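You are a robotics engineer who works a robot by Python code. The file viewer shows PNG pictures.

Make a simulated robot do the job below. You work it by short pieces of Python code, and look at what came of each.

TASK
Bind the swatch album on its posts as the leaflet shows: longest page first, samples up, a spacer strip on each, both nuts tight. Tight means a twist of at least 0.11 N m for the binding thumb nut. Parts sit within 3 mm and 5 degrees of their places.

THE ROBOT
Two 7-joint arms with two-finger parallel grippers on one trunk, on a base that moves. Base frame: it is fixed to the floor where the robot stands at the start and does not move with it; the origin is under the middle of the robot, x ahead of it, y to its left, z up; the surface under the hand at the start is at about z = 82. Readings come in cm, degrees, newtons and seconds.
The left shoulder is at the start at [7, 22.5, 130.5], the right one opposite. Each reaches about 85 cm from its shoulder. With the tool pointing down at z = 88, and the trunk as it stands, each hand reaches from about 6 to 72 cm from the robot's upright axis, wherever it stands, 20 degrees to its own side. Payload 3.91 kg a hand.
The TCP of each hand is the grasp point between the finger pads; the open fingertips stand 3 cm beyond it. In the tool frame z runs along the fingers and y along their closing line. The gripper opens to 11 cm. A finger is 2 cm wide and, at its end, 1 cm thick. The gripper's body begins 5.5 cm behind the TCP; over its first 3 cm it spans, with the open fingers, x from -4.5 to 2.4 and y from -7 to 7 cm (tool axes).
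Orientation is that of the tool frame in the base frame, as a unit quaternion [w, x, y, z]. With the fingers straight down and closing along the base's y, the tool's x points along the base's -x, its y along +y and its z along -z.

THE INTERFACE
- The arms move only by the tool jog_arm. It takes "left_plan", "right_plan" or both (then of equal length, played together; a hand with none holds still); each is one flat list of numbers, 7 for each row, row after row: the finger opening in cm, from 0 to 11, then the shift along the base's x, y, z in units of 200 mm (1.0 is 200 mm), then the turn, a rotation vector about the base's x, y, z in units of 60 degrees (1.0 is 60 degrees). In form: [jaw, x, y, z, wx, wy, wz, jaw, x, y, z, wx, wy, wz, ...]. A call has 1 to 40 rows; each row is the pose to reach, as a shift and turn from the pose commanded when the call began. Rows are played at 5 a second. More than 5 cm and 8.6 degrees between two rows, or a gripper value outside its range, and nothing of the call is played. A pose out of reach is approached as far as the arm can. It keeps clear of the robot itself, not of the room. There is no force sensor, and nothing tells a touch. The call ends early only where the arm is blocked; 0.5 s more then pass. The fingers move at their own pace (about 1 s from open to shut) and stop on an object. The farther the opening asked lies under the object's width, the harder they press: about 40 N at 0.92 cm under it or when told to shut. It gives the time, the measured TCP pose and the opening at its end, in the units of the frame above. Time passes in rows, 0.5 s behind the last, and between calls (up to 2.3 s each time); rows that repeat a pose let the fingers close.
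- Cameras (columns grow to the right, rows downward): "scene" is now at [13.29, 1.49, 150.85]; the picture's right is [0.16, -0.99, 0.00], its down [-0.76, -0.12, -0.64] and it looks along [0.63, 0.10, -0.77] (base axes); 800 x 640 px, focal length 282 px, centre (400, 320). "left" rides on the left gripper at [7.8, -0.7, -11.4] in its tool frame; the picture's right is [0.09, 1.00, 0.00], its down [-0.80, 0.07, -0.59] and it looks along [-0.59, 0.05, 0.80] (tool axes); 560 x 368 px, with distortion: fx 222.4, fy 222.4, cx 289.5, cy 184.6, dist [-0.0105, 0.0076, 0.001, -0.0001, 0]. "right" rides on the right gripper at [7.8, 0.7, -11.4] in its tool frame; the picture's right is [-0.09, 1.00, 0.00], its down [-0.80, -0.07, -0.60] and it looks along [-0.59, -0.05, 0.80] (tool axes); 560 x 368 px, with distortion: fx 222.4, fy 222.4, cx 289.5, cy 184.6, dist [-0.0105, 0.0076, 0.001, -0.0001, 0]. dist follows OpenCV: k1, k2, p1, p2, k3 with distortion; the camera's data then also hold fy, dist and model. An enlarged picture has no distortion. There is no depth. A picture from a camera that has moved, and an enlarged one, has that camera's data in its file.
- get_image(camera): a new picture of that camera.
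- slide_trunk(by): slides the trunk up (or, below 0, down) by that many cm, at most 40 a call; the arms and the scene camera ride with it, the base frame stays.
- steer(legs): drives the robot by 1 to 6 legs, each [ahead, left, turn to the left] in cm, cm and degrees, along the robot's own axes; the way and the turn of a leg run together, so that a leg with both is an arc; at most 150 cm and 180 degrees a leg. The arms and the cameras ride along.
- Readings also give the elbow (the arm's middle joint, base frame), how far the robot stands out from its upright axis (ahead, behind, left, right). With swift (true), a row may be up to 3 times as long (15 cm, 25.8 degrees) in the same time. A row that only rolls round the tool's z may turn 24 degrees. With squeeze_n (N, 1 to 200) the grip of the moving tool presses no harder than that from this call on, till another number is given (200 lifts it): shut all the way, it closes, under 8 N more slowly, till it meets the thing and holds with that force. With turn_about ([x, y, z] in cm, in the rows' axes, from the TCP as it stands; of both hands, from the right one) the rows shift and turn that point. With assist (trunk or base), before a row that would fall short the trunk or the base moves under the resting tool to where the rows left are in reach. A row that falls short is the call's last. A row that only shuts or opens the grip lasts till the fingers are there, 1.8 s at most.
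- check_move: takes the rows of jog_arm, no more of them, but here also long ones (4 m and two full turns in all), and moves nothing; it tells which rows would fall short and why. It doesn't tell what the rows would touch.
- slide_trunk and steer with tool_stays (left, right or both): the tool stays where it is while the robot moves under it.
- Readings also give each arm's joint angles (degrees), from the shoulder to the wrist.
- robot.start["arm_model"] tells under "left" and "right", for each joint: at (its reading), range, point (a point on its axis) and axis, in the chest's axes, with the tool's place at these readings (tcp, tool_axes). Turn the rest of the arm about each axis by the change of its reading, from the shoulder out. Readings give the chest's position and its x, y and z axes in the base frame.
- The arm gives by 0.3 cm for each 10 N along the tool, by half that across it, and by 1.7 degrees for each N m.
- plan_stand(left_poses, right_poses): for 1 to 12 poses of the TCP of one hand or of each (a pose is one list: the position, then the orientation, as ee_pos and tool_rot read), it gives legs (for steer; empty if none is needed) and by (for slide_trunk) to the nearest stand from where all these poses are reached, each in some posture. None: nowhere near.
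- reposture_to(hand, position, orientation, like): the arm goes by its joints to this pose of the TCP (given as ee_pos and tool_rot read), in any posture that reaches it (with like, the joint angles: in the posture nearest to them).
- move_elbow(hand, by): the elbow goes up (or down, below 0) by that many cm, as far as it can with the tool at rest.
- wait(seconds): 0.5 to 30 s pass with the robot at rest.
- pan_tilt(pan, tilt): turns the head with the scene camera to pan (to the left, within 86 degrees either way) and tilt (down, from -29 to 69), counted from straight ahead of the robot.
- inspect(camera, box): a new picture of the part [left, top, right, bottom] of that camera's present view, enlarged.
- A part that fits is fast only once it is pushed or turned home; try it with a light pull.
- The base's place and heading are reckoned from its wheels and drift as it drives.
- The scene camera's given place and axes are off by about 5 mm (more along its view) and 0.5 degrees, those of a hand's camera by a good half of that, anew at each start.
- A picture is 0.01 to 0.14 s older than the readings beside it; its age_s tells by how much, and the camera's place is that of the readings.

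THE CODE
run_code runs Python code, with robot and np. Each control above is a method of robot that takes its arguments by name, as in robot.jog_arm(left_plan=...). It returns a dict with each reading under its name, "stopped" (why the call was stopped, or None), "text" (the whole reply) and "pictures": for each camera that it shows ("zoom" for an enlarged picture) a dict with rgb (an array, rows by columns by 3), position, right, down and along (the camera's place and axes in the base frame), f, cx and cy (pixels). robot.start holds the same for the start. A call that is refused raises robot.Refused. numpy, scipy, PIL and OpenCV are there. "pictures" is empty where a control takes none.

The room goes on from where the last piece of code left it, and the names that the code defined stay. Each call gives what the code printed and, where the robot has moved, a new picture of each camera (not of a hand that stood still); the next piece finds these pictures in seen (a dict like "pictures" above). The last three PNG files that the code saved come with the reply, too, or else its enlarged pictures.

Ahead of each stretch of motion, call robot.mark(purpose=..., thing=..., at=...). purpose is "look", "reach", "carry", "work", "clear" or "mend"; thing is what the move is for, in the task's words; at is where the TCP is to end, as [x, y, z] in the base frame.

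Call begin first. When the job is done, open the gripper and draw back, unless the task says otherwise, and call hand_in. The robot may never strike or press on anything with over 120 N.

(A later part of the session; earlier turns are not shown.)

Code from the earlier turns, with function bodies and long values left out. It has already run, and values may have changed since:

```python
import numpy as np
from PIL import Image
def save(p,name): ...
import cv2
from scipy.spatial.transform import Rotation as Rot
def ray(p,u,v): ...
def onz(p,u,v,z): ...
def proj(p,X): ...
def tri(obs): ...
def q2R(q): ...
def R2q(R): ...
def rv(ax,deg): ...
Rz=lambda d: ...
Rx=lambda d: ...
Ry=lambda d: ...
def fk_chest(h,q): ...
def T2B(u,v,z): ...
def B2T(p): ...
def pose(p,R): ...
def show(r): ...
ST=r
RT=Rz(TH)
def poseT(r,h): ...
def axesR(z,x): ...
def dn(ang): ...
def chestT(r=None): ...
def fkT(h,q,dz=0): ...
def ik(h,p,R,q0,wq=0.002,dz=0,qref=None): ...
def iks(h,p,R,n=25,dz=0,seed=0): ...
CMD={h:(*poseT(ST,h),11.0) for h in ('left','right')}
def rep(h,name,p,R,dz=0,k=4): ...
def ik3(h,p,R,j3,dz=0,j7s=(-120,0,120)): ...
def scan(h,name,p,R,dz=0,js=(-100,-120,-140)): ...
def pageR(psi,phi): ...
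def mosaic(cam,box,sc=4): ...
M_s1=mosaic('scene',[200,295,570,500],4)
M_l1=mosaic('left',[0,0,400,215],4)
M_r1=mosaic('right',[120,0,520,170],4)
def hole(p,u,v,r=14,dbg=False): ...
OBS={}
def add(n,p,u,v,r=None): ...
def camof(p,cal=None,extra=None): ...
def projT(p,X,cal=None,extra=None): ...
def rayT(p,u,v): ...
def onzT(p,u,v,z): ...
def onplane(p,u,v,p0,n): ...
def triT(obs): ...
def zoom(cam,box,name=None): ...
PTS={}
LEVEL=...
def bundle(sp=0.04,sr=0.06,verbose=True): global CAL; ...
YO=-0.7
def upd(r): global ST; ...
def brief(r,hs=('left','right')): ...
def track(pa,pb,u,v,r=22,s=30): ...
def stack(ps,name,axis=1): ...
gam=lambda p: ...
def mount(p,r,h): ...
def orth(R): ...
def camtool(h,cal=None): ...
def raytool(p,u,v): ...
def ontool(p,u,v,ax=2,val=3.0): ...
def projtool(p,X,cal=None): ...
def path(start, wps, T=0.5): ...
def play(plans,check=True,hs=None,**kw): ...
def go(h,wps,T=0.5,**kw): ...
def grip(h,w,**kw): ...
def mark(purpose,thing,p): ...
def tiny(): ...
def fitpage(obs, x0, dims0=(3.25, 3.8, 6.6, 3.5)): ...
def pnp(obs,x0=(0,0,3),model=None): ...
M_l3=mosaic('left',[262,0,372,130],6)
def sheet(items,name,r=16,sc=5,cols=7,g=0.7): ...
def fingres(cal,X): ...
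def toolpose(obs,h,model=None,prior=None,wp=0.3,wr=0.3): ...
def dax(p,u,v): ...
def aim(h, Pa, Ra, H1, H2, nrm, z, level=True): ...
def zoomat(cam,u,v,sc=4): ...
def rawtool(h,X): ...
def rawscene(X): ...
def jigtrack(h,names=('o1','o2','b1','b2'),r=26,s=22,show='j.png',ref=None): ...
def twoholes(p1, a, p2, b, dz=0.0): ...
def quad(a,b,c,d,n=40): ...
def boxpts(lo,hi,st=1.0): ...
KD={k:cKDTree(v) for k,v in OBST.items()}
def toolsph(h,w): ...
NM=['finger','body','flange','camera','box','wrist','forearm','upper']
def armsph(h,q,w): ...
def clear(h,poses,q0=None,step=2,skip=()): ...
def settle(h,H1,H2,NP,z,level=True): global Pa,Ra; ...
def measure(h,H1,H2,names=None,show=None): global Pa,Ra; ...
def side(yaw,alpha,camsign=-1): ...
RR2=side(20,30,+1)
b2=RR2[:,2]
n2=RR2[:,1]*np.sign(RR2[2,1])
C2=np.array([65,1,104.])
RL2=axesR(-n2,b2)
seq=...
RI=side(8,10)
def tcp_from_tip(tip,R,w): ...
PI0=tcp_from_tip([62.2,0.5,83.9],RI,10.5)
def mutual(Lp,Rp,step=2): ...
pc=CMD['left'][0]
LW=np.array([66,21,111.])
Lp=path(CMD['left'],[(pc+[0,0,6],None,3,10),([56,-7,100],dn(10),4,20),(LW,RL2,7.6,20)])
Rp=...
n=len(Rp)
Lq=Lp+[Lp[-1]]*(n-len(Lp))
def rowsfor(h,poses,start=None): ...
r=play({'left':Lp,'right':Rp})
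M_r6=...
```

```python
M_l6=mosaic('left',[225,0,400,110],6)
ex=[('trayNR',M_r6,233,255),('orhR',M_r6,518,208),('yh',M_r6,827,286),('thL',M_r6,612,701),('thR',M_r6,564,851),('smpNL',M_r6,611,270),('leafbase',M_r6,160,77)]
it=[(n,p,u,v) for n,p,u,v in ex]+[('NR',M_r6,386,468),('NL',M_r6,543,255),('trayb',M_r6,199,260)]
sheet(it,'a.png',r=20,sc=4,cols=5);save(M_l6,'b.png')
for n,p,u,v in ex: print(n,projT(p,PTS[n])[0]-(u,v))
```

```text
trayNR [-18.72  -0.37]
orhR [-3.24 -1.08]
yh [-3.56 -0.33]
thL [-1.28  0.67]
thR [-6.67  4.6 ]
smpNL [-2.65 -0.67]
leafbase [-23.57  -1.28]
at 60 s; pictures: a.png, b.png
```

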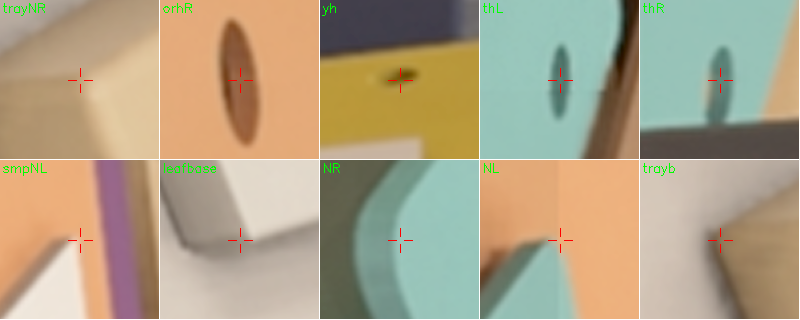

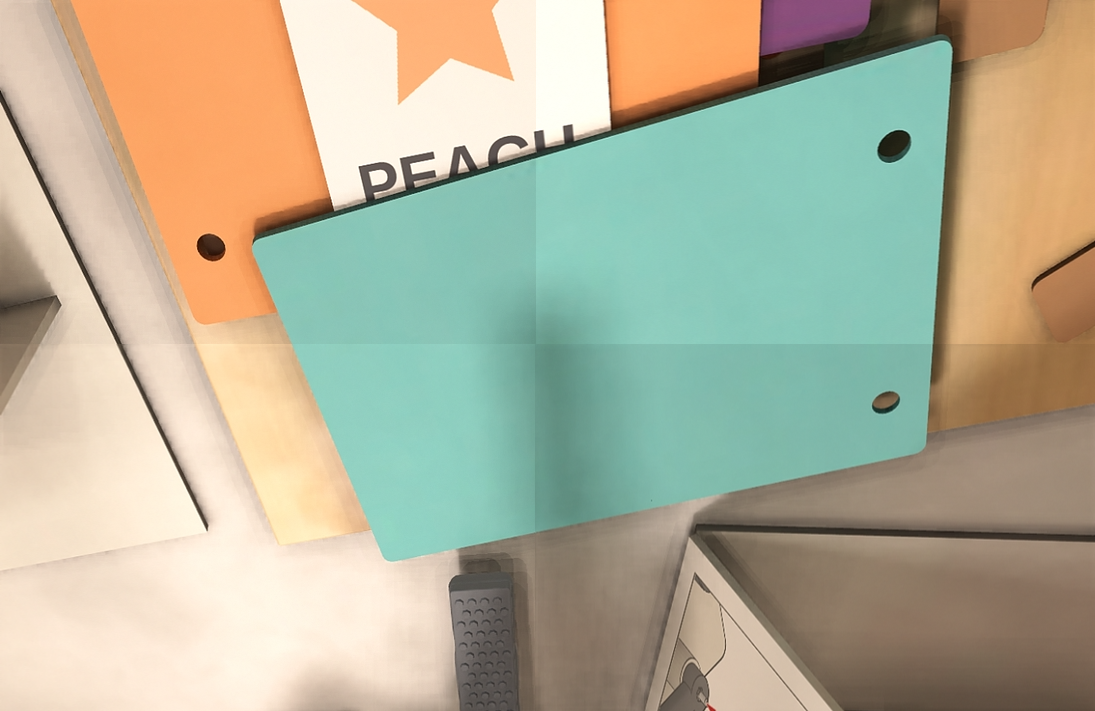

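```python
OBS['trayNR']=[o for o in OBS['trayNR'] if o[0] is M_l1 or o[0] is M_l3]
add('trayNR',M_r6,235,256);add('trayNR',M_l6,280,545)
for n,p,u,v in [('orhR',M_r6,517.7,208.5),('yh',M_r6,826.5,285.3),('thL',M_r6,612,701.5),('thR',M_r6,564,853),('smpNL',M_r6,609.5,270)]: add(n,p,u,v)
add('thL',M_l6,894,146,r=17);add('thR',M_l6,886,402,r=14);add('orhR',M_l6,211,247,r=15)
for o in [(M_l6,386,563),(M_r6,382,467),(M_l1,482,387),(M_l3,982,209)]: add('tNR',*o)
for o in [(M_l6,251,239),(M_r6,542,253),(M_l1,671,316),(M_r1,1074,90)]: add('tNL',*o)
OBS.pop('leafbase',None);LEVEL[:]=[L for L in LEVEL if 'trayNR' not in L]
bundle(sp=0.07,sr=0.12,verbose=False)
for n in ('trayNR','trayFR','tNR','tNL','thL','thR','orhR','smpNL','dh','o1','p1t'): print(n,PTS[n],triT(OBS[n])[1])
ob=[(o[0],n,o[1],o[2]) for n in OBS for o in OBS[n] if o[0] is M_r6]
Pt,Rt=toolpose(ob,'right',model=PTS)
for p_ in ([1,-5.2,3],[-1,-5.2,3],[0,-6.2,3],[0,-6.7,1]): print(p_,Pt+Rt@np.array(p_))
o_,d_=raytool(M_r6,199,260);o_=Pt+Rt@o_;d_=Rt@d_;print('tray foot',o_+d_*(PTS['trayNR'][1]-o_[1])/d_[1])
tiny()
```

```text
cost 39.505195116025384 n 487 {'scene': array([0.13, 0.19, 0.14, 0.01, 0.03, 0.4 ]), 'left': array([-0.09, -0.02,  0.15,  0.01,  0.13, -0.07]), 'right': array([-0.04, -0.11, -0.26,  0.14, -0.18,  0.17])}
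trayNR [55.9   2.86 82.7 ] [0.13 0.09 0.06 0.09]
trayFR [91.01  2.15 82.25] [0.03 0.09 0.18 0.06]
tNR [59.55  2.68 84.1 ] [0.09 0.08 0.08 0.11]
tNL [59.17 13.61 84.57] [0.07 0.02 0.19 0.2 ]
thL [74.04 12.11 84.63] [0.04 0.2  0.07 0.03 0.06 0.01 0.05]
thR [74.3   5.14 84.32] [0.05 0.2  0.06 0.05 0.04 0.05]
orhR [58.   13.39 84.2 ] [0.11 0.17 0.03 0.06 0.06 0.04]
smpNL [61.75 20.59 84.73] [0.03 0.12 0.14 0.07 0.04 0.02]
dh [86.32  9.78 82.93] [0.03 0.04 0.02]
o1 [55.41 -6.31 82.41] [0.07 0.11 0.04 0.13]
p1t [50.94 -9.69 87.1 ] [0.12 0.07 0.13 0.04 0.08]
tool by jig [61.84 -1.55 89.5 ] minus cmd [-0.07 -0.02 -0.09] [-0.3   0.33 -0.01] res 0.6
[1, -5.2, 3] [61.11  0.6  83.85]
[-1, -5.2, 3] [63.09  0.32 83.84]
[0, -6.2, 3] [62.07  0.28 82.86]
[0, -6.7, 1] [61.78 -1.76 82.73]
tray foot [55.9   2.86 82.03]
at 60 s; pictures: t.png
```

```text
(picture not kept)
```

```python
RI=side(6,5)
P1=tcp_from_tip([62.1,2.2,83.74],RI,10.4)
Rp=path(CMD['right'],[(P1,RI,10.5,3,10)],T=0.4);clear('right',Rp)
play({'right':Rp})
zr=zoom('right',[195,105,288,200],'a.png')
def camtrack(h,pa,Pq,Rq,names,r=20,s=25,sc=4,show=None):
    # follow features of an earlier picture of the same hand camera
    P,R=CMD[h][:2];out=[];items=[]
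    for n in names:
        o=[o for o in OBS[n] if o[0] is pa][0];X=PTS[n];z=zoomat(h,*rawtool(h,R.T@(X-P)),sc)
        Q=np.array([X+d for d in ([.3,.3,0],[.3,-.3,0],[-.3,-.3,0],[-.3,.3,0],[0,0,0])])
        a=projtool(pa,(Q-Pq)@Rq);a+=np.array(o[1:])-a[4];b=projtool(z,(Q-P)@R);c=b[4].copy()
        Hm=cv2.getAffineTransform(np.float32(a[:3]),np.float32(b[:3]-c+r))
        Hm[:,2]+=r-(Hm@np.r_[a[4],1])
        tm=cv2.warpAffine(np.asarray(pa['rgb']),Hm,(2*r+1,2*r+1));sub=cv2.getRectSubPix(np.asarray(z['rgb']),(2*(r+s)+1,2*(r+s)+1),(float(c[0]),float(c[1])))
        cc=cv2.matchTemplate(sub,tm,cv2.TM_CCOEFF_NORMED);j,i=np.unravel_index(cc.argmax(),cc.shape)
        u,v=c[0]+i-s,c[1]+j-s;items.append(('%s %.2f'%(n,cc.max()),z,u,v))
        if cc.max()>0.75 and 0<min(i,j) and max(i,j)<2*s: out.append((z,n,u,v))
    if show: sheet(items,show,r=20,sc=3,cols=len(items))
    return out
ob=camtrack('right',M_r6,Pt,Rt,['trayNR','tNR','tNL','orhR','smpNL','thL'],show='b.png')
Pt2,Rt2=toolpose(ob,'right',model=PTS)
for p_ in ([1,-5.2,3],[-1,-5.2,3],[0,-6.2,3],[0,-6.7,1]): print(p_,Pt2+Rt2@np.array(p_))
```

```text
right 5 rows; ikerr 0.0 joint margin (48, 7) {'leaf2': (3.0, 'box', 4), 'posts': (2.2, 'camera', 4), 'table': (0.5, 'body', 4)} q end [ 52.  25. -95.  60. -18.  62. 124.]
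t 61.4 stopped None
right T [61.83 -0.49 89.16] err [-0.01 -0.17 -0.02] rot err [-0.02  0.07 -0.14] w 10.43 q [ 52.  26. -95.  62. -18.  61. 123.] elb [ 34. -30. 113.]
chest [ 19.02  12.19 130.88]
tool by jig [61.73 -0.41 89.15] minus cmd [-0.1  -0.09 -0.03] [-0.2   0.27 -0.23] res 1.6
[1, -5.2, 3] [60.99  2.2  83.71]
[-1, -5.2, 3] [62.98  1.98 83.7 ]
[0, -6.2, 3] [61.97  2.   82.71]
[0, -6.7, 1] [61.74 -0.03 82.39]
at 61 s; pictures: scene, right, a.png, b.png
```

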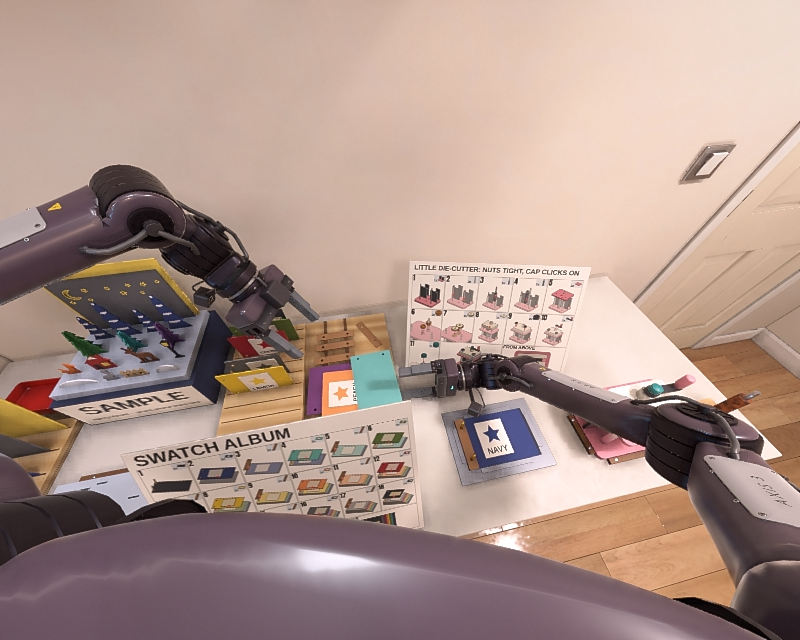

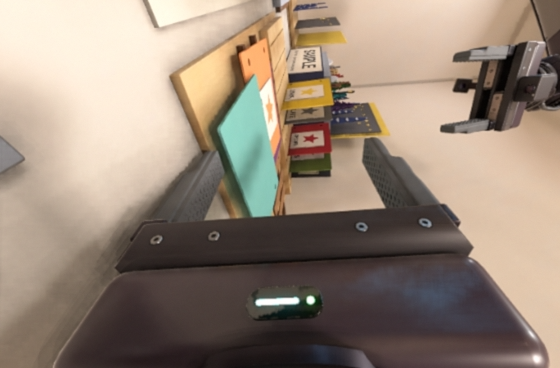

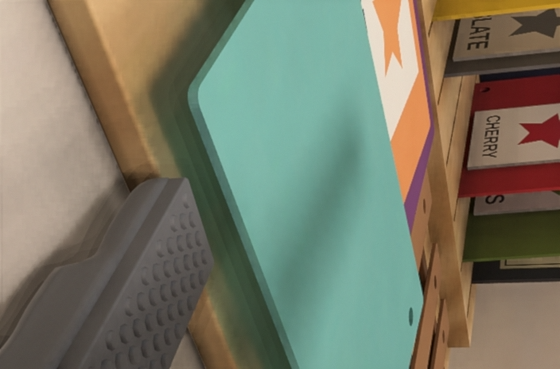

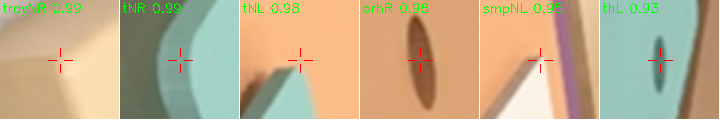

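```python
pc,Rc,_=CMD['right']
go('right',[(pc+[0.05,0.4,0.06],None,10.5,1.5),(pc+[0.2,2.25,0.04],None,10.5,1.8)],T=0.3)
zr=zoom('right',[185,105,278,200],'a.png')
ob=camtrack('right',M_r6,Pt,Rt,['trayNR','orhR','smpNL','yh'],show=None)
Pt2,Rt2=toolpose(ob,'right',model=PTS)
for p_ in ([1,-5.2,3],[-1,-5.2,3],[0,-6.2,3]): print(p_,Pt2+Rt2@np.array(p_))
zl=zoom('left',[262,30,392,115],'b.png')
```

```text
t 63.2 stopped None
right T [61.83  1.18 89.17] err [-0.21 -0.75 -0.05] rot err [-1.12  0.45 -0.07] w 10.38 q [ 52.  25. -95.  63. -19.  58. 123.] elb [ 34. -29. 114.]
chest [ 18.95  12.07 130.91]
tool by jig [61.9   1.14 89.05] minus cmd [-0.14 -0.79 -0.17] [-1.16  0.44 -0.09] res 0.0
[1, -5.2, 3] [61.13  3.65 83.56]
[-1, -5.2, 3] [63.12  3.44 83.55]
[0, -6.2, 3] [62.11  3.44 82.56]
at 63 s; pictures: scene, right, a.png, b.png
```

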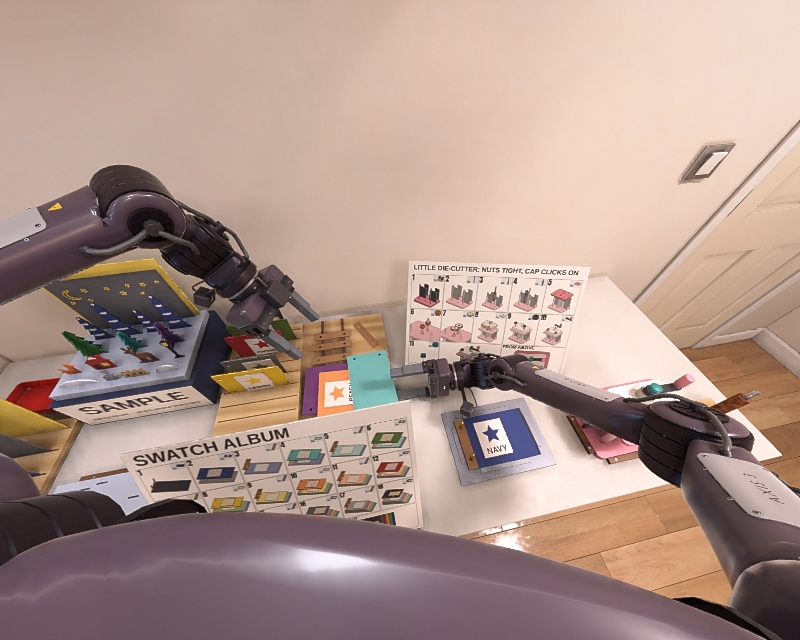

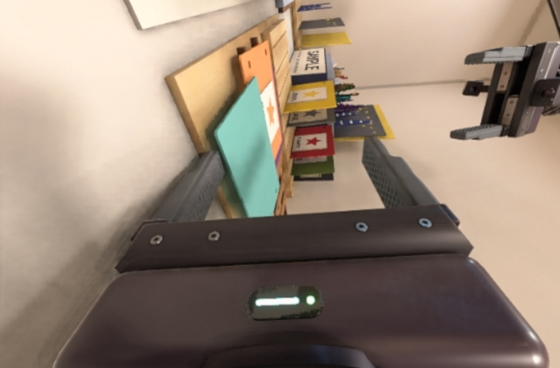

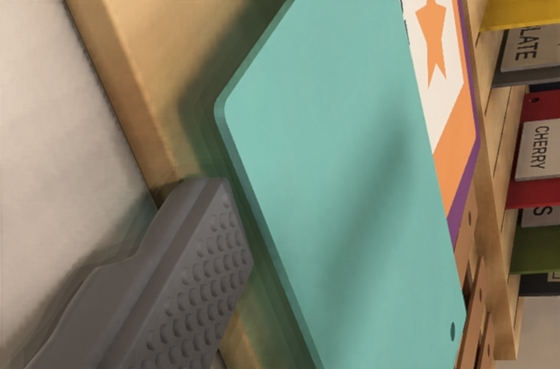

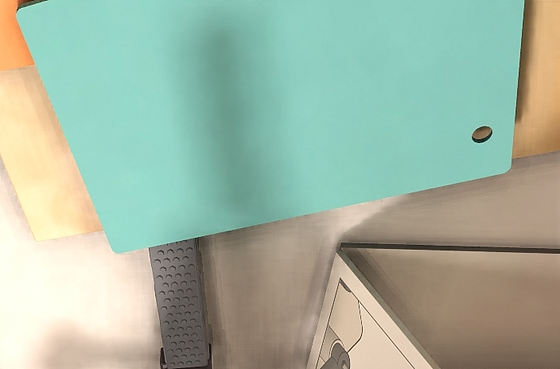

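```python
pc,Rc,_=CMD['right']
p1=pc+[-0.1,-1.15,0.12]
mark('mend','teal page, by its raised edge',p1)
go('right',[(p1,None,10.5,2.0)],T=0.3)
M_s4=mosaic('scene',[200,295,570,450],4);M_r7=mosaic('right',[130,0,440,215],4);M_l7=mosaic('left',[225,0,400,110],6)
OLD=dict(PTS)
def grid(pa,pb,names):
    out={}
    for n in names:
        o=[o for o in OBS[n] if o[0] is pa]
        if o:
            t=track(pa,pb,o[0][1],o[0][2],r=14,s=34)
            if t: out[n]=t
    return out
g=grid(M_s1,M_s4,[n for n in OBS])
for n,t in g.items(): print(n,onzT(M_s4,*t,PTS[n][2])-PTS[n])
Image.fromarray(M_s4['rgb'][:560,:950]).save('a.png');Image.fromarray(M_r7['rgb'][:900,:900]).save('b.png')
```

```text
t 64.5 stopped None
right T [61.79  0.69 89.4 ] err [-0.14 -0.09  0.06] rot err [-0.    0.23  0.01] w 10.43 q [ 51.  26. -94.  62. -19.  60. 123.] elb [ 34. -29. 113.]
chest [ 19.1   12.26 130.83]
s2L [0.2  0.75 0.  ]
s2R [0.17 0.71 0.  ]
s3L [0.23 0.72 0.  ]
s3R [0.17 0.77 0.  ]
s4L [0.22 0.78 0.  ]
s4R [0.17 0.83 0.  ]
puh [0.25 0.9  0.  ]
thL [0.16 0.83 0.  ]
thR [0.1  0.82 0.  ]
smpNL [0.24 0.79 0.  ]
smpFL [0.22 0.85 0.  ]
trayFR [0.02 0.61 0.  ]
o1 [ 0.05 -0.04  0.  ]
c2 [0.05 0.06 0.  ]
yh [0.47 0.81 0.  ]
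rackFR [0.12 0.68 0.  ]
at 65 s; pictures: scene, right, a.png, b.png
```

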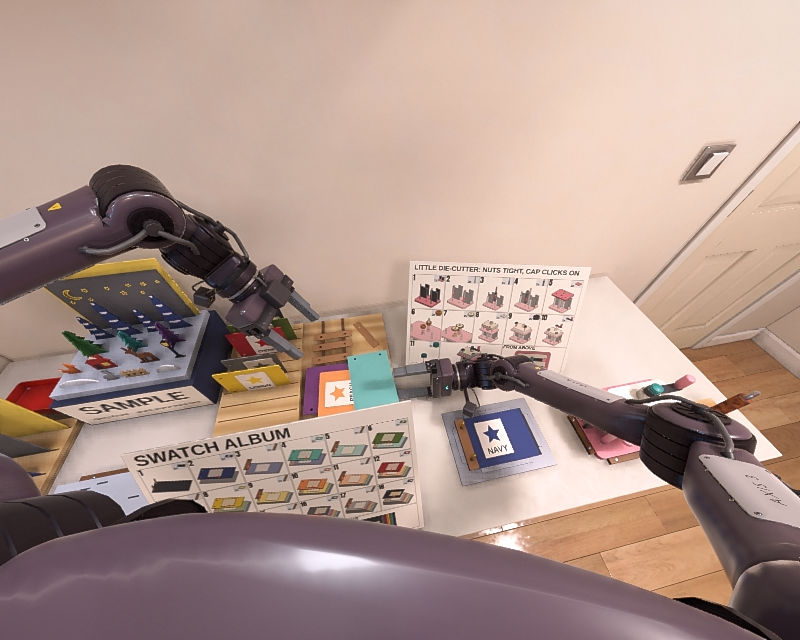

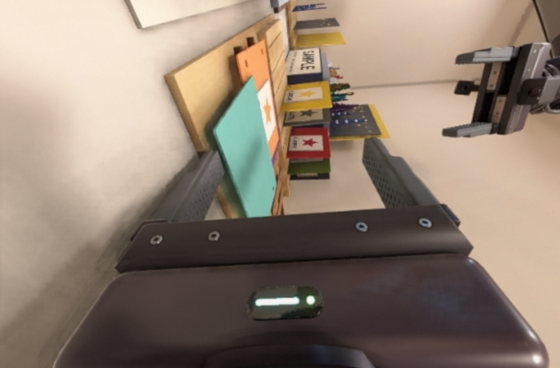

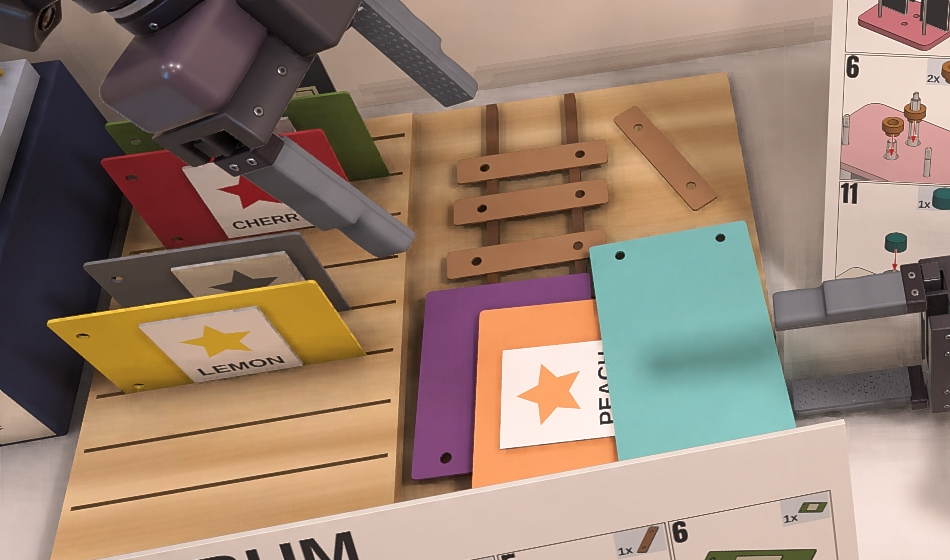

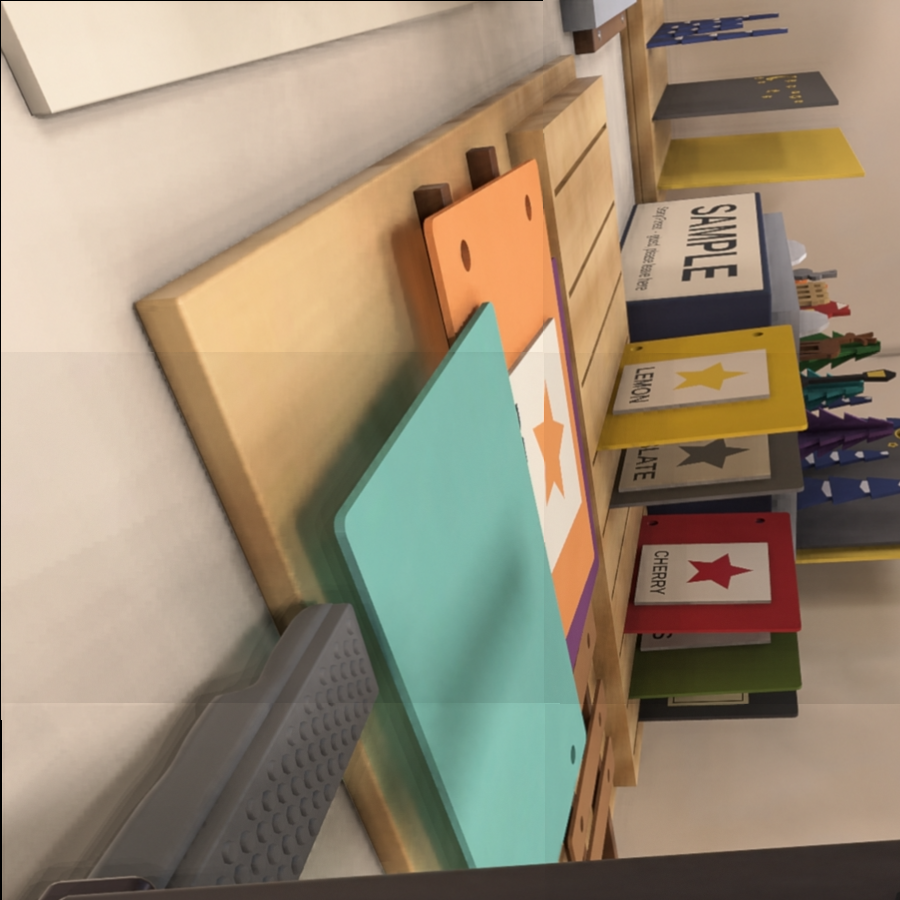

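```python
def trayframe(show=None,off=np.array([0.15,0.85,0])):
    c=CMD['right'];CMD['right']=(c[0]-off,c[1],c[2])
    ob=camtrack('right',M_r6,Pt,Rt,['trayNR','tNR','tNL','orhR','smpNL','thL'],show=show,s=30)
    P,R=poseT(ST,'right');P2,R2=toolpose(ob,'right',model=PTS,prior=(P-off,R),wp=0.3,wr=0.3);CMD['right']=c
    print([o[1] for o in ob])
    for p_ in ([1,-5.2,3],[-1,-5.2,3],[0,-6.2,3]): print(p_,P2+R2@np.array(p_))
    return P2,R2
P2,R2=trayframe('b.png')
zr=zoom('right',[180,128,273,189]);Image.fromarray(cv2.resize(gam(zr),None,fx=2,fy=2,interpolation=cv2.INTER_CUBIC)).save('a.png')
```

```text
tool by jig [61.8  -0.13 89.36] minus cmd [ 0.02 -0.06  0.02] [-0.12  0.2   0.31] res 1.1
['trayNR', 'tNR', 'tNL', 'orhR', 'smpNL', 'thL']
[1, -5.2, 3] [61.04  2.48 83.92]
[-1, -5.2, 3] [63.03  2.28 83.91]
[0, -6.2, 3] [62.02  2.29 82.92]
at 65 s; pictures: b.png, a.png
```

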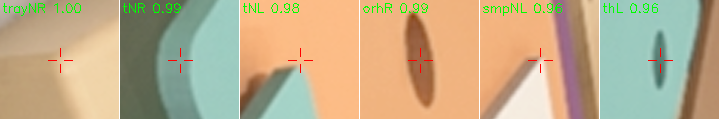

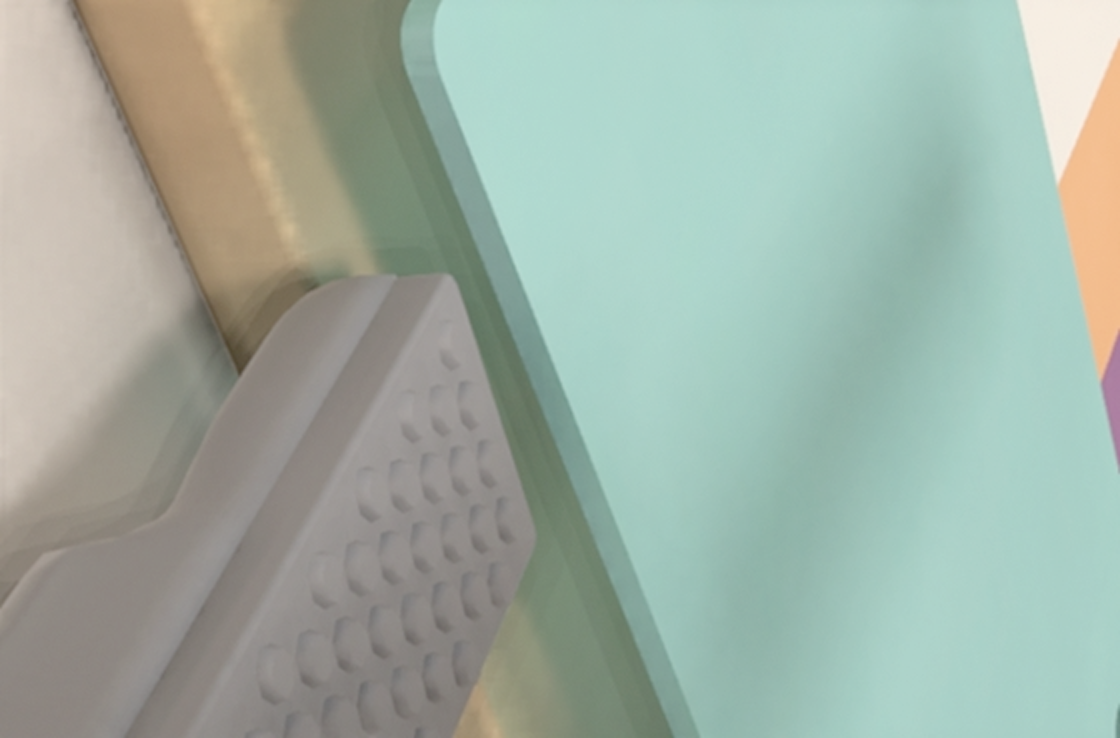

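```python
def hitv(p,u,v,vv,P,R):
    o,d=raytool(p,u,v);o=P+R@o;d=R@d;return o+d*(vv-o[1])/d[1]
print('page low',hitv(zr,491/2,280/2,2.72,P2,R2),hitv(zr,598/2,545/2,2.78,P2,R2),'page top',hitv(zr,520/2,280/2,2.72,P2,R2))
print('tray top',hitv(zr,300/2,258/2,2.82,P2,R2),hitv(zr,195/2,10/2,2.83,P2,R2),'foot',hitv(zr,193/2,280/2,2.82,P2,R2))
for uv in [(456,275),(536,540)]: t_=ontool(zr,uv[0]/2,uv[1]/2,2,3.0);print('tip',t_,P2+R2@t_)
for uv in [(320,285),(290,310),(240,375),(165,515),(45,553)]: t_=ontool(zr,uv[0]/2,uv[1]/2,0,0.9);print('back',t_,P2+R2@t_)
tiny()
```

```text
page low [61.29  2.72 83.92] [63.47  2.78 83.96] page top [61.3   2.72 84.11]
tray top [61.14  2.82 82.69] [59.43  2.83 82.68] foot [61.26  2.82 81.92]
tip [ 0.95 -5.27  3.  ] [61.09  2.47 83.85]
tip [-0.98 -5.29  3.  ] [63.01  2.28 83.82]
back [ 0.9  -6.17  3.13] [61.14  2.51 82.94]
back [ 0.9  -6.26  2.82] [61.11  2.2  82.87]
back [ 0.9  -6.31  2.04] [61.03  1.42 82.89]
back [ 0.9  -6.22  0.52] [60.88 -0.07 83.12]
back [ 0.9  -6.77  0.23] [60.85 -0.41 82.6 ]
at 65 s; pictures: t.png
```

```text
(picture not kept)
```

```python
pc,Rc,_=CMD['right']
tipc=pc+Rc@np.array([0,-5.21,3])
RI=side(5,0.8)
P1=tipc+[0,0.05,-0.06]-RI@np.array([0,-5.21,3])
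Rp=path(CMD['right'],[(P1,RI,10.5,2,8)],T=0.3);clear('right',Rp)
play({'right':Rp})
P2,R2=trayframe(None)
zr=zoom('right',[180,128,273,189]);save({'rgb':gam(zr)},'a.png')
for p_ in ([0,-6.31,3],[0,-6.77,0],[0,-6.77,-5],[0,-6.77,-8]): print(p_,P2+R2@np.array(p_))
```

```text
right 5 rows; ikerr 0.0 joint margin (45, 2) {'leaf2': (2.2, 'wrist', 4), 'posts': (1.2, 'camera', 4), 'table': (-0.1, 'body', 4)} q end [ 50.  22. -94.  55. -17.  67. 123.]
t 65.9 stopped None
right T [61.88  0.53 89.13] err [-0.06  0.1   0.05] rot err [ 0.13 -0.24 -0.41] w 10.43 q [ 50.  23. -94.  57. -18.  66. 122.] elb [ 34. -28. 113.]
chest [ 19.11  12.26 130.83]
tool by jig [61.84 -0.45 88.99] minus cmd [ 0.05 -0.04 -0.09] [-0.01 -0.04  0.02] res 2.3
['trayNR', 'tNR', 'tNL', 'orhR', 'smpNL', 'thL']
[1, -5.2, 3] [61.1   2.55 83.75]
[-1, -5.2, 3] [63.1   2.37 83.75]
[0, -6.2, 3] [62.1   2.45 82.75]
[0, -6.31, 3] [62.1   2.45 82.64]
[0, -6.77, 0] [61.84 -0.55 82.22]
[0, -6.77, -5] [61.41 -5.53 82.29]
[0, -6.77, -8] [61.14 -8.52 82.34]
at 66 s; pictures: scene, right, a.png
```

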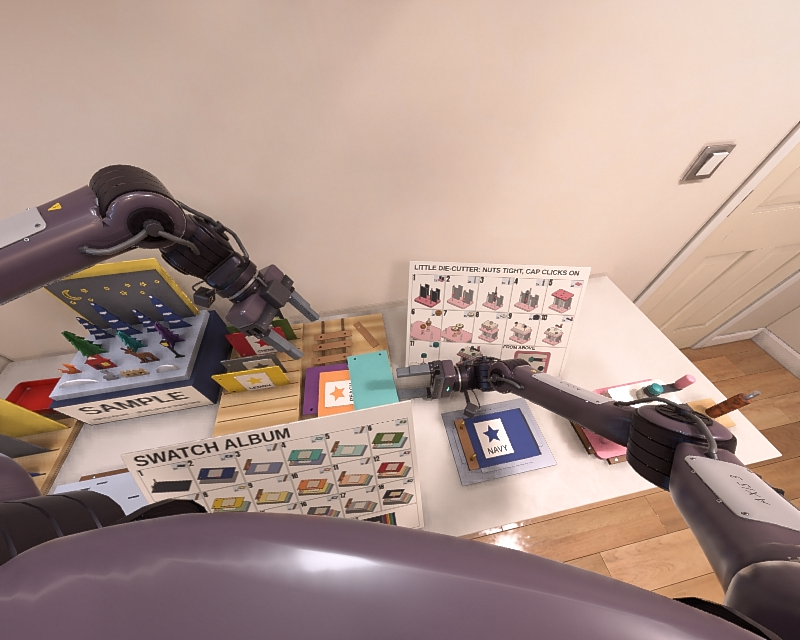

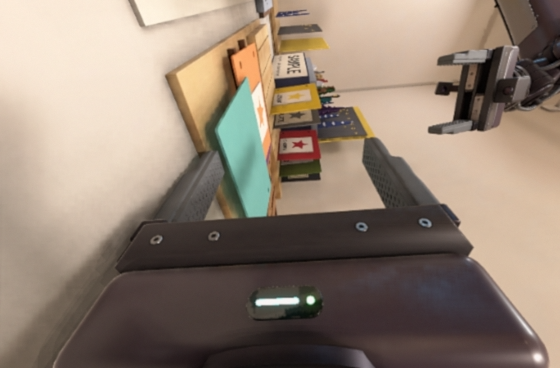

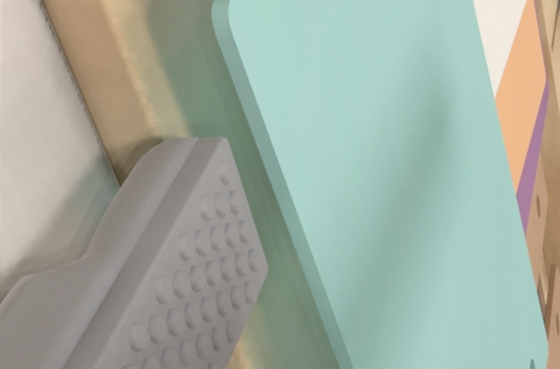

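```python
pc,Rc,_=CMD['right']
play({'right':[(pc+[0,0.05,0.1],Rc,10.5),(pc+[0,0.12,0.1],Rc,10.5)]},check=False)
P2,R2=trayframe(None)
zr=zoom('right',[180,128,273,189]);save({'rgb':gam(zr)},'a.png')
```

```text
t 66.3 stopped None
right T [61.76  0.45 89.19] err [-0.18 -0.11  0.01] rot err [ 0.13 -0.16 -0.33] w 10.43 q [ 50.  23. -94.  57. -18.  66. 122.] elb [ 34. -28. 112.]
chest [ 19.11  12.27 130.83]
tool by jig [61.8  -0.33 89.1 ] minus cmd [ 0.   -0.03 -0.08] [-0.   -0.42  0.08] res 1.8
['trayNR', 'tNR', 'tNL', 'orhR', 'smpNL']
[1, -5.2, 3] [61.09  2.67 83.85]
[-1, -5.2, 3] [63.08  2.5  83.87]
[0, -6.2, 3] [62.09  2.58 82.86]
at 66 s; pictures: scene, a.png
```

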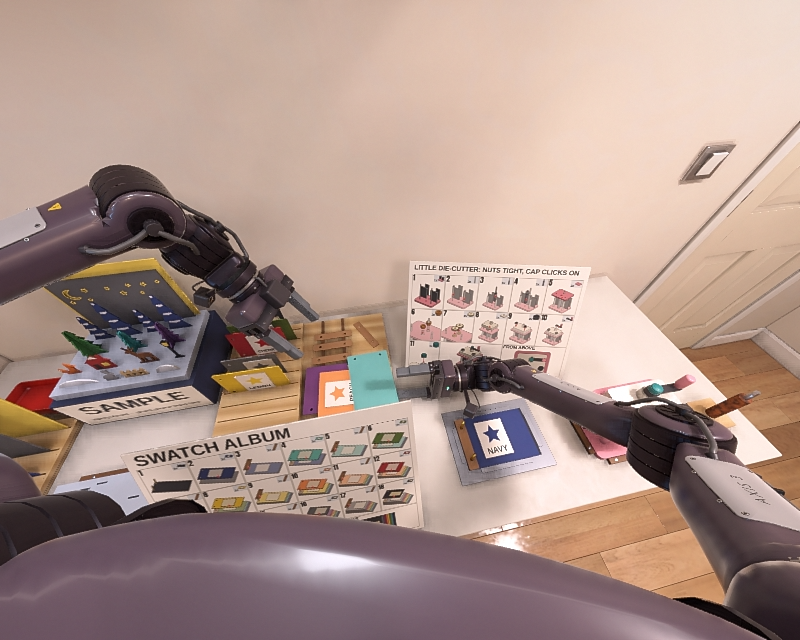

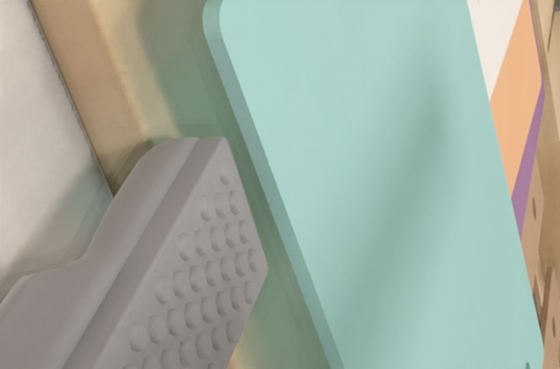

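```python
pc,Rc,_=CMD['right']
play({'right':[(pc+[0,0.25,0],Rc,10.5),(pc+[0,0.5,0],Rc,10.5)]},check=False)
P2,R2=trayframe(None)
zr=zoom('right',[180,128,273,189]);save({'rgb':gam(zr)},'a.png')
```

```text
t 67.0 stopped None
right T [61.71  1.03 89.22] err [-0.24 -0.03  0.04] rot err [ 0.13 -0.16 -0.33] w 10.43 q [ 50.  23. -94.  58. -18.  65. 122.] elb [ 34. -28. 112.]
chest [ 19.11  12.28 130.83]
tool by jig [61.74  0.16 89.12] minus cmd [-0.05 -0.04 -0.06] [ 0.07 -0.34  0.05] res 1.1
['trayNR', 'tNR', 'tNL', 'orhR', 'smpNL']
[1, -5.2, 3] [61.03  3.17 83.88]
[-1, -5.2, 3] [63.02  3.   83.89]
[0, -6.2, 3] [62.03  3.07 82.88]
at 67 s; pictures: scene, right, a.png
```

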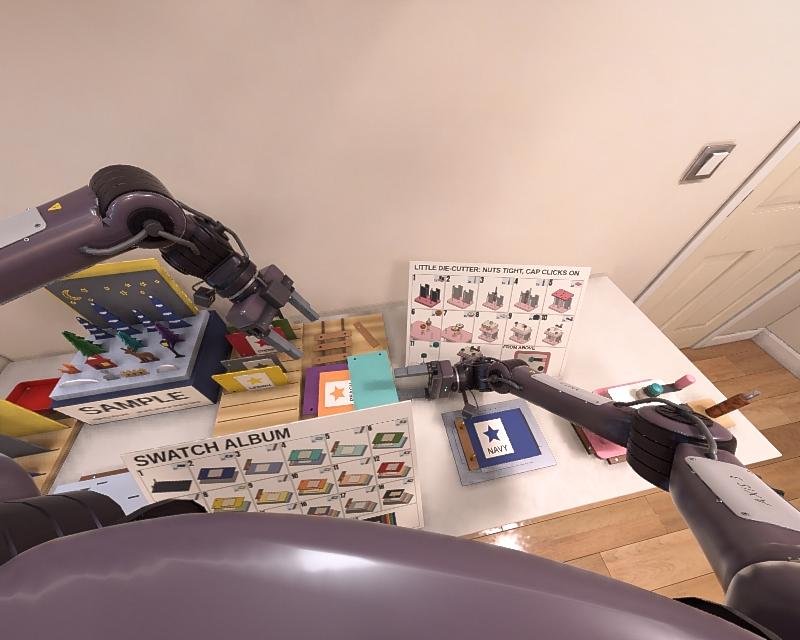

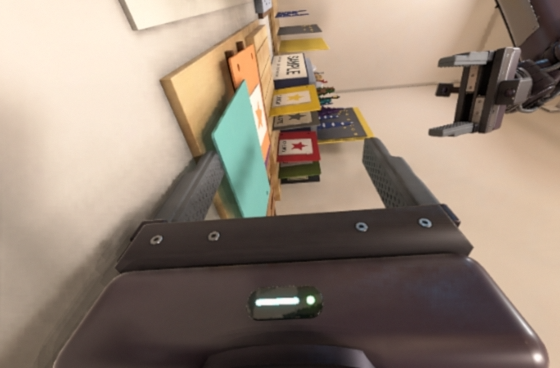

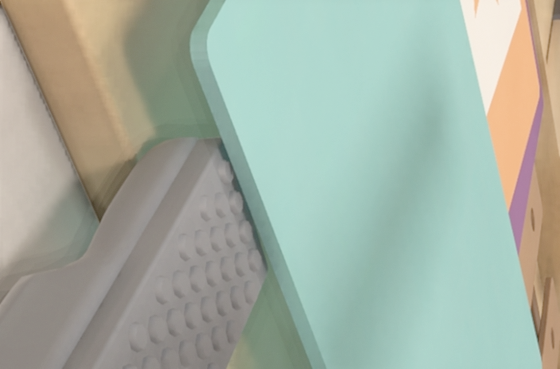

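```python
pc,Rc,_=CMD['right']
mark('reach','teal page, by its raised edge',pc+[0,1.6,0])
go('right',[(pc+[0.05,1.6,-0.03],None,10.5,2)],T=0.3)
P2,R2=trayframe('b.png')
zr=zoom('right',[170,110,310,202]);save({'rgb':gam(zr)},'a.png')
```

```text
t 68.3 stopped None
right T [61.84  2.46 89.01] err [-0.16 -0.19 -0.14] rot err [ 0.13 -0.16 -0.33] w 10.43 q [ 49.  22. -93.  58. -18.  64. 122.] elb [ 34. -28. 112.]
chest [ 19.12  12.29 130.83]
tool by jig [61.85  1.55 89.08] minus cmd [ 0.01 -0.25 -0.07] [ 0.05 -0.28  0.11] res 1.7
['trayNR', 'tNR', 'tNL', 'orhR', 'smpNL']
[1, -5.2, 3] [61.13  4.56 83.84]
[-1, -5.2, 3] [63.13  4.39 83.85]
[0, -6.2, 3] [62.13  4.46 82.84]
at 68 s; pictures: scene, right, b.png, a.png
```

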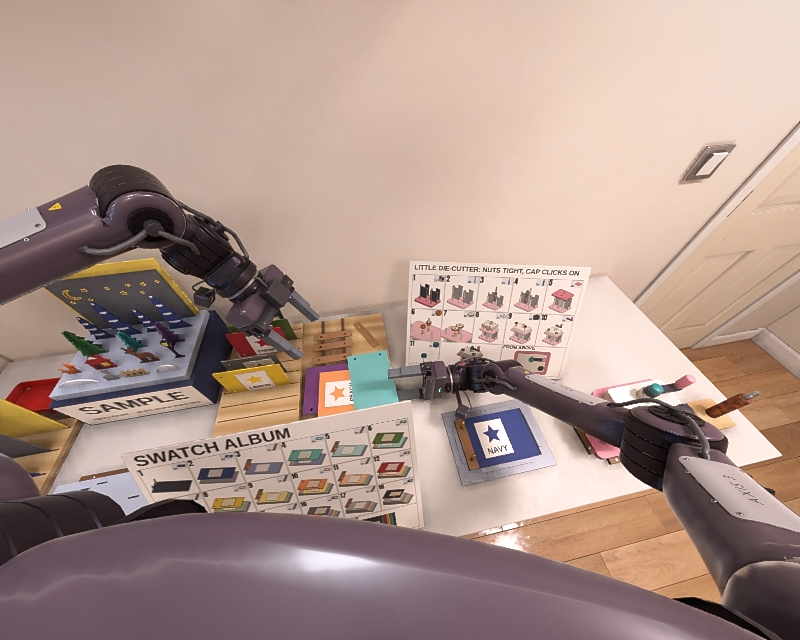

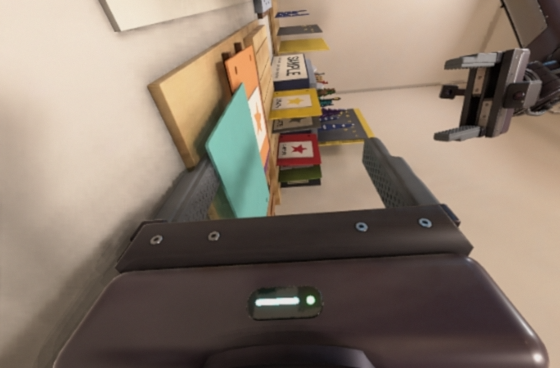

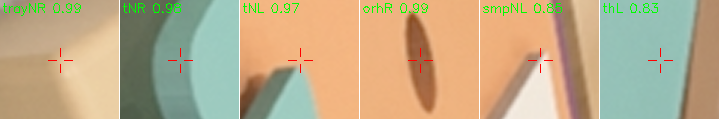

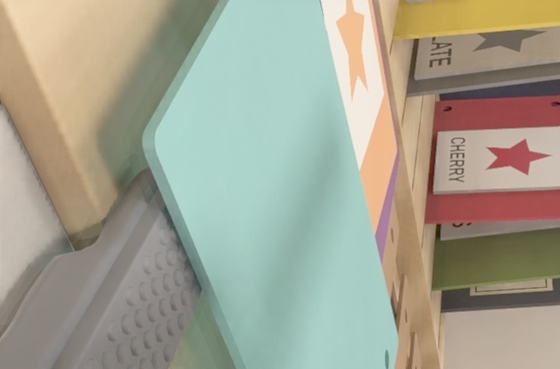

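```python
pc,Rc,_=CMD['right']
mark('work','teal page',pc+[0,0.3,-1.9])
Rp=path(CMD['right'],[(pc+[0,0.1,0],None,5.5,-1.1),(pc+[0,0.35,-1.85],side(5,11),1.0,-1.4),(None,None,0,-0.5)],T=0.3)
clear('right',Rp)
play({'right':Rp},squeeze_n=200)
zr=zoom('right',[180,60,400,205],'a.png');zs=zoom('scene',[330,330,450,426],'b.png')
```

```text
right 17 rows; ikerr 0.0 joint margin (44, 2) {'leaf2': (2.6, 'wrist', 0), 'posts': (0.9, 'camera', 0), 'table': (0.1, 'body', 0)} q end [ 53.  22. -97.  60. -20.  54. 122.]
t 73.7 stopped None
right T [61.85  2.93 87.36] err [-0.14 -0.08  0.06] rot err [ 0.13  0.04 -0.33] w 0.04 q [ 53.  23. -99.  62. -16.  54. 125.] elb [ 35. -28. 113.]
chest [ 19.09  12.3  131.05]
at 74 s; pictures: scene, right, a.png, b.png
```

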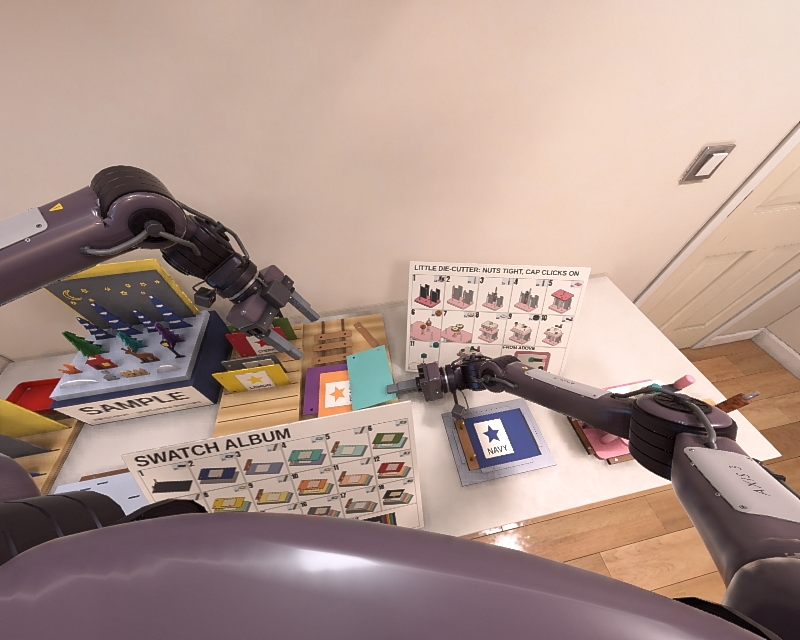

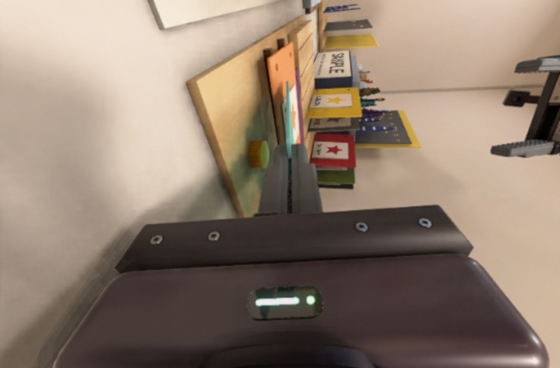

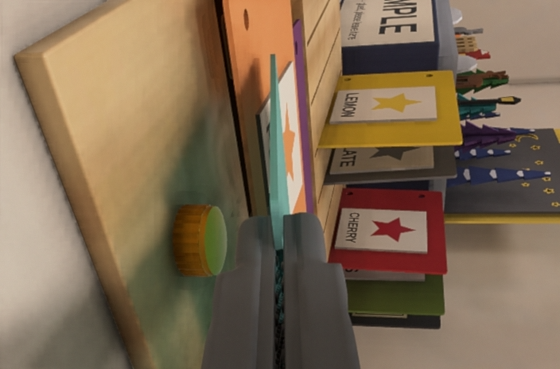

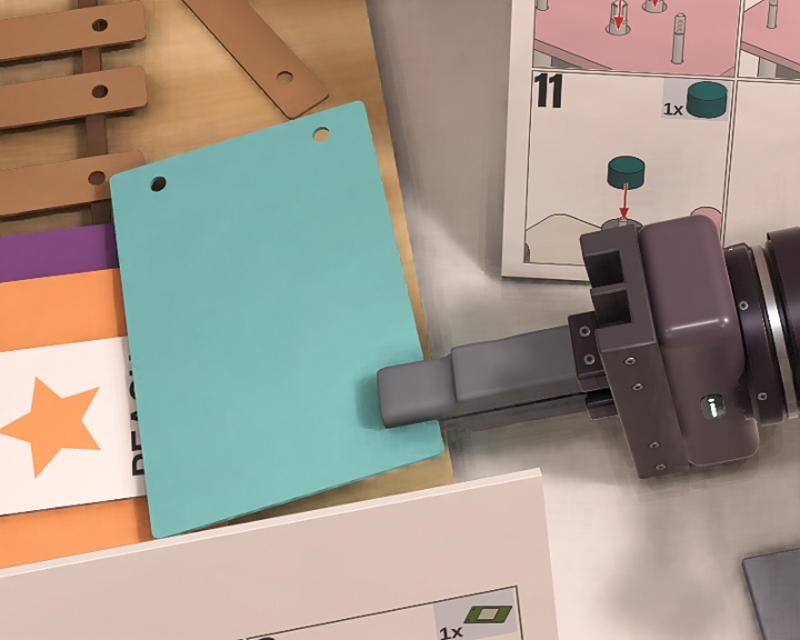

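```python
Pr,Rr_=CMD['right'][:2]
def inR(p,u,v,y=0.12): return Rr_.T@(onplane(p,u,v,Pr+Rr_[:,1]*y,Rr_[:,1])-Pr)
hL=inR(zs,*hole(zs,158,184,9));hR=inR(zs,*hole(zs,321,133,9));print(hL,hR,np.linalg.norm(hL-hR),inR(zs,444,452),inR(zs,153,539))
bt=(hL-hR);bt[1]=0;bt/=np.linalg.norm(bt);nt=np.array([0,-1.,0]);at=np.cross(nt,bt)
ct=(hL+hR)/2-6.63*at;ct[1]=-0.12;print(bt,at,ct)
RR2=side(20,30,+1);b2=RR2[:,2];n2=-RR2[:,1];print(n2)
C2=np.array([65,1,104.]);PR2=C2-RR2@ct;b2=RR2@bt;a2=RR2@at;RL2=axesR(-n2,b2);print(PR2)
pc,Rc,_=CMD['right']
Rm=side(14,22)
def roll(R,deg): return R@Rz(deg)
Rp=path(CMD['right'],[(pc+[0,0,4],side(6,14),0,7),(np.array([60,-2.5,99.]),roll(Rm,-25),0,14,45),(np.array([60,-4,105.]),roll(side(17,26),-100),0,14,55),(PR2,RR2,0,14,55)])
Lp=path(CMD['left'],[(None,None,7.8,-2.6),(C2+n2*8.3,RL2,7.8,12)])
clear('right',Rp);clear('left',Lp);mutual(Lp,Rp)
def pageclear(poses,ct,at,bt,La=7.75,Lf=8.4,Lp=None):
    G=np.array([ct+at*x+bt*y for x in np.linspace(-Lf,La,9) for y in np.linspace(-5.5,5.5,7)]);best={}
    ql=np.array(ST['left_joint angles'])
    for i,(p,R,w) in enumerate(poses):
        X=p+G@R.T;ds={k:t.query(X)[0].min() for k,t in KD.items()};ds['z']=X[:,2].min()-82
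        if Lp is not None:
            a=Lp[min(i,len(Lp)-1)];S=toolsph('left',a[2]);Y=a[0]+S[:,:3]@a[1].T;ds['left']=(np.linalg.norm(X[:,None]-Y[None],axis=2)-S[None,:,3]).min()
        for k,d in ds.items():
            if k not in best or d<best[k][0]: best[k]=(round(float(d),1),i)
    print('page',{k:v for k,v in best.items() if v[0]<8})
pageclear(Rp,ct,at,bt,Lp=Lp);tiny()
```

```text
[-11.41   0.12  11.41] [-12.16   0.12   4.47] 6.981733580587203 [2.4  0.12 0.91] [ 3.53  0.12 11.78]
[0.11 0.   0.99] [-0.99  0.    0.11] [-5.19 -0.12  7.23]
[0.17 0.47 0.87]
[ 67.72  -6.71 107.51]
right 23 rows; ikerr 0.0 joint margin (23, 3) {'leaf2': (3.2, 'box', 0), 'posts': (1.7, 'camera', 0), 'table': (0.9, 'body', 0)} q end [ 100.   40. -124.   94.   -5.   34.  -15.]
left 23 rows; ikerr 0.0 joint margin (12, 5) {} q end [102.  50. -99. 107. -61.  22.  58.]
arm to arm (8.3, 'finger', 'finger', 22)
page {'leaf1': (6.2, 19), 'leaf2': (4.6, 5), 'z': (2.8, 0), 'left': (4.1, 17)}
at 74 s; pictures: t.png
```

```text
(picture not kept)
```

```python
mark('carry','teal page',PR2)
play({'right':Rp,'left':Lp})
Mh=mosaic('left',[150,20,420,215],4);Image.fromarray(Mh['rgb'][:800]).save('a.png');zr=zoom('right',[200,60,400,205],'b.png')
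M_s5=mosaic('scene',[200,295,570,450],4)
```

```text
Traceback (most recent call last):
  File "code72", line 3, in <module>
    play({'right':Rp,'left':Lp})
    ~~~~^^^^^^^^^^^^^^^^^^^^^^^^
  File "code26", line 31, in play
    r=robot.jog_arm(**args,**kw);upd(r)
Refused: row 9 steps farther than a row can; nothing moved
at 74 s; pictures: scene
```

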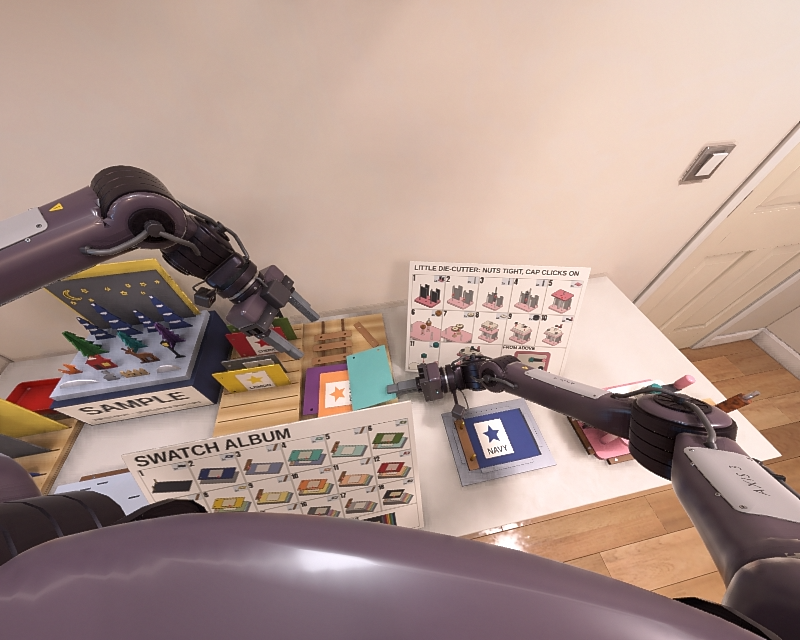

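```python
Rp=path(CMD['right'],[(pc+[0,0,4],side(6,14),0,7),(np.array([60,-2.5,99.]),roll(Rm,-25),0,14,41),(np.array([60,-4,105.]),roll(side(17,26),-100),0,14,41),(PR2,RR2,0,14,41)])
Lp=path(CMD['left'],[(None,None,7.8,-3.6),(C2+n2*8.3,RL2,7.8,12)])
pageclear(Rp,ct,at,bt,Lp=Lp)
play({'right':Rp,'left':Lp})
Mh=mosaic('left',[150,20,420,215],4);Image.fromarray(Mh['rgb'][:800]).save('a.png');zr=zoom('right',[200,60,400,205],'b.png')
M_s5=mosaic('scene',[200,295,570,450],4)
```

```text
page {'leaf1': (6.1, 24), 'leaf2': (4.6, 5), 'z': (2.8, 0), 'left': (5.8, 22)}
t 80.6 stopped None
right T [ 67.58  -6.94 107.49] err [-0.14 -0.23 -0.02] rot err [0.02 0.12 0.01] w 0.04 q [ 100.   41. -123.   95.   -6.   34.  -16.] elb [ 33. -37. 134.]
left T [ 66.63   4.89 111.26] err [ 0.21 -0.01  0.07] rot err [-0.24 -0.03  0.18] w 7.73 q [ 103.   51. -100.  108.  -60.   22.   59.] elb [ 59.  44. 136.]
chest [ 18.95  12.2  131.25]
at 81 s; pictures: scene, right, left, a.png, b.png
```

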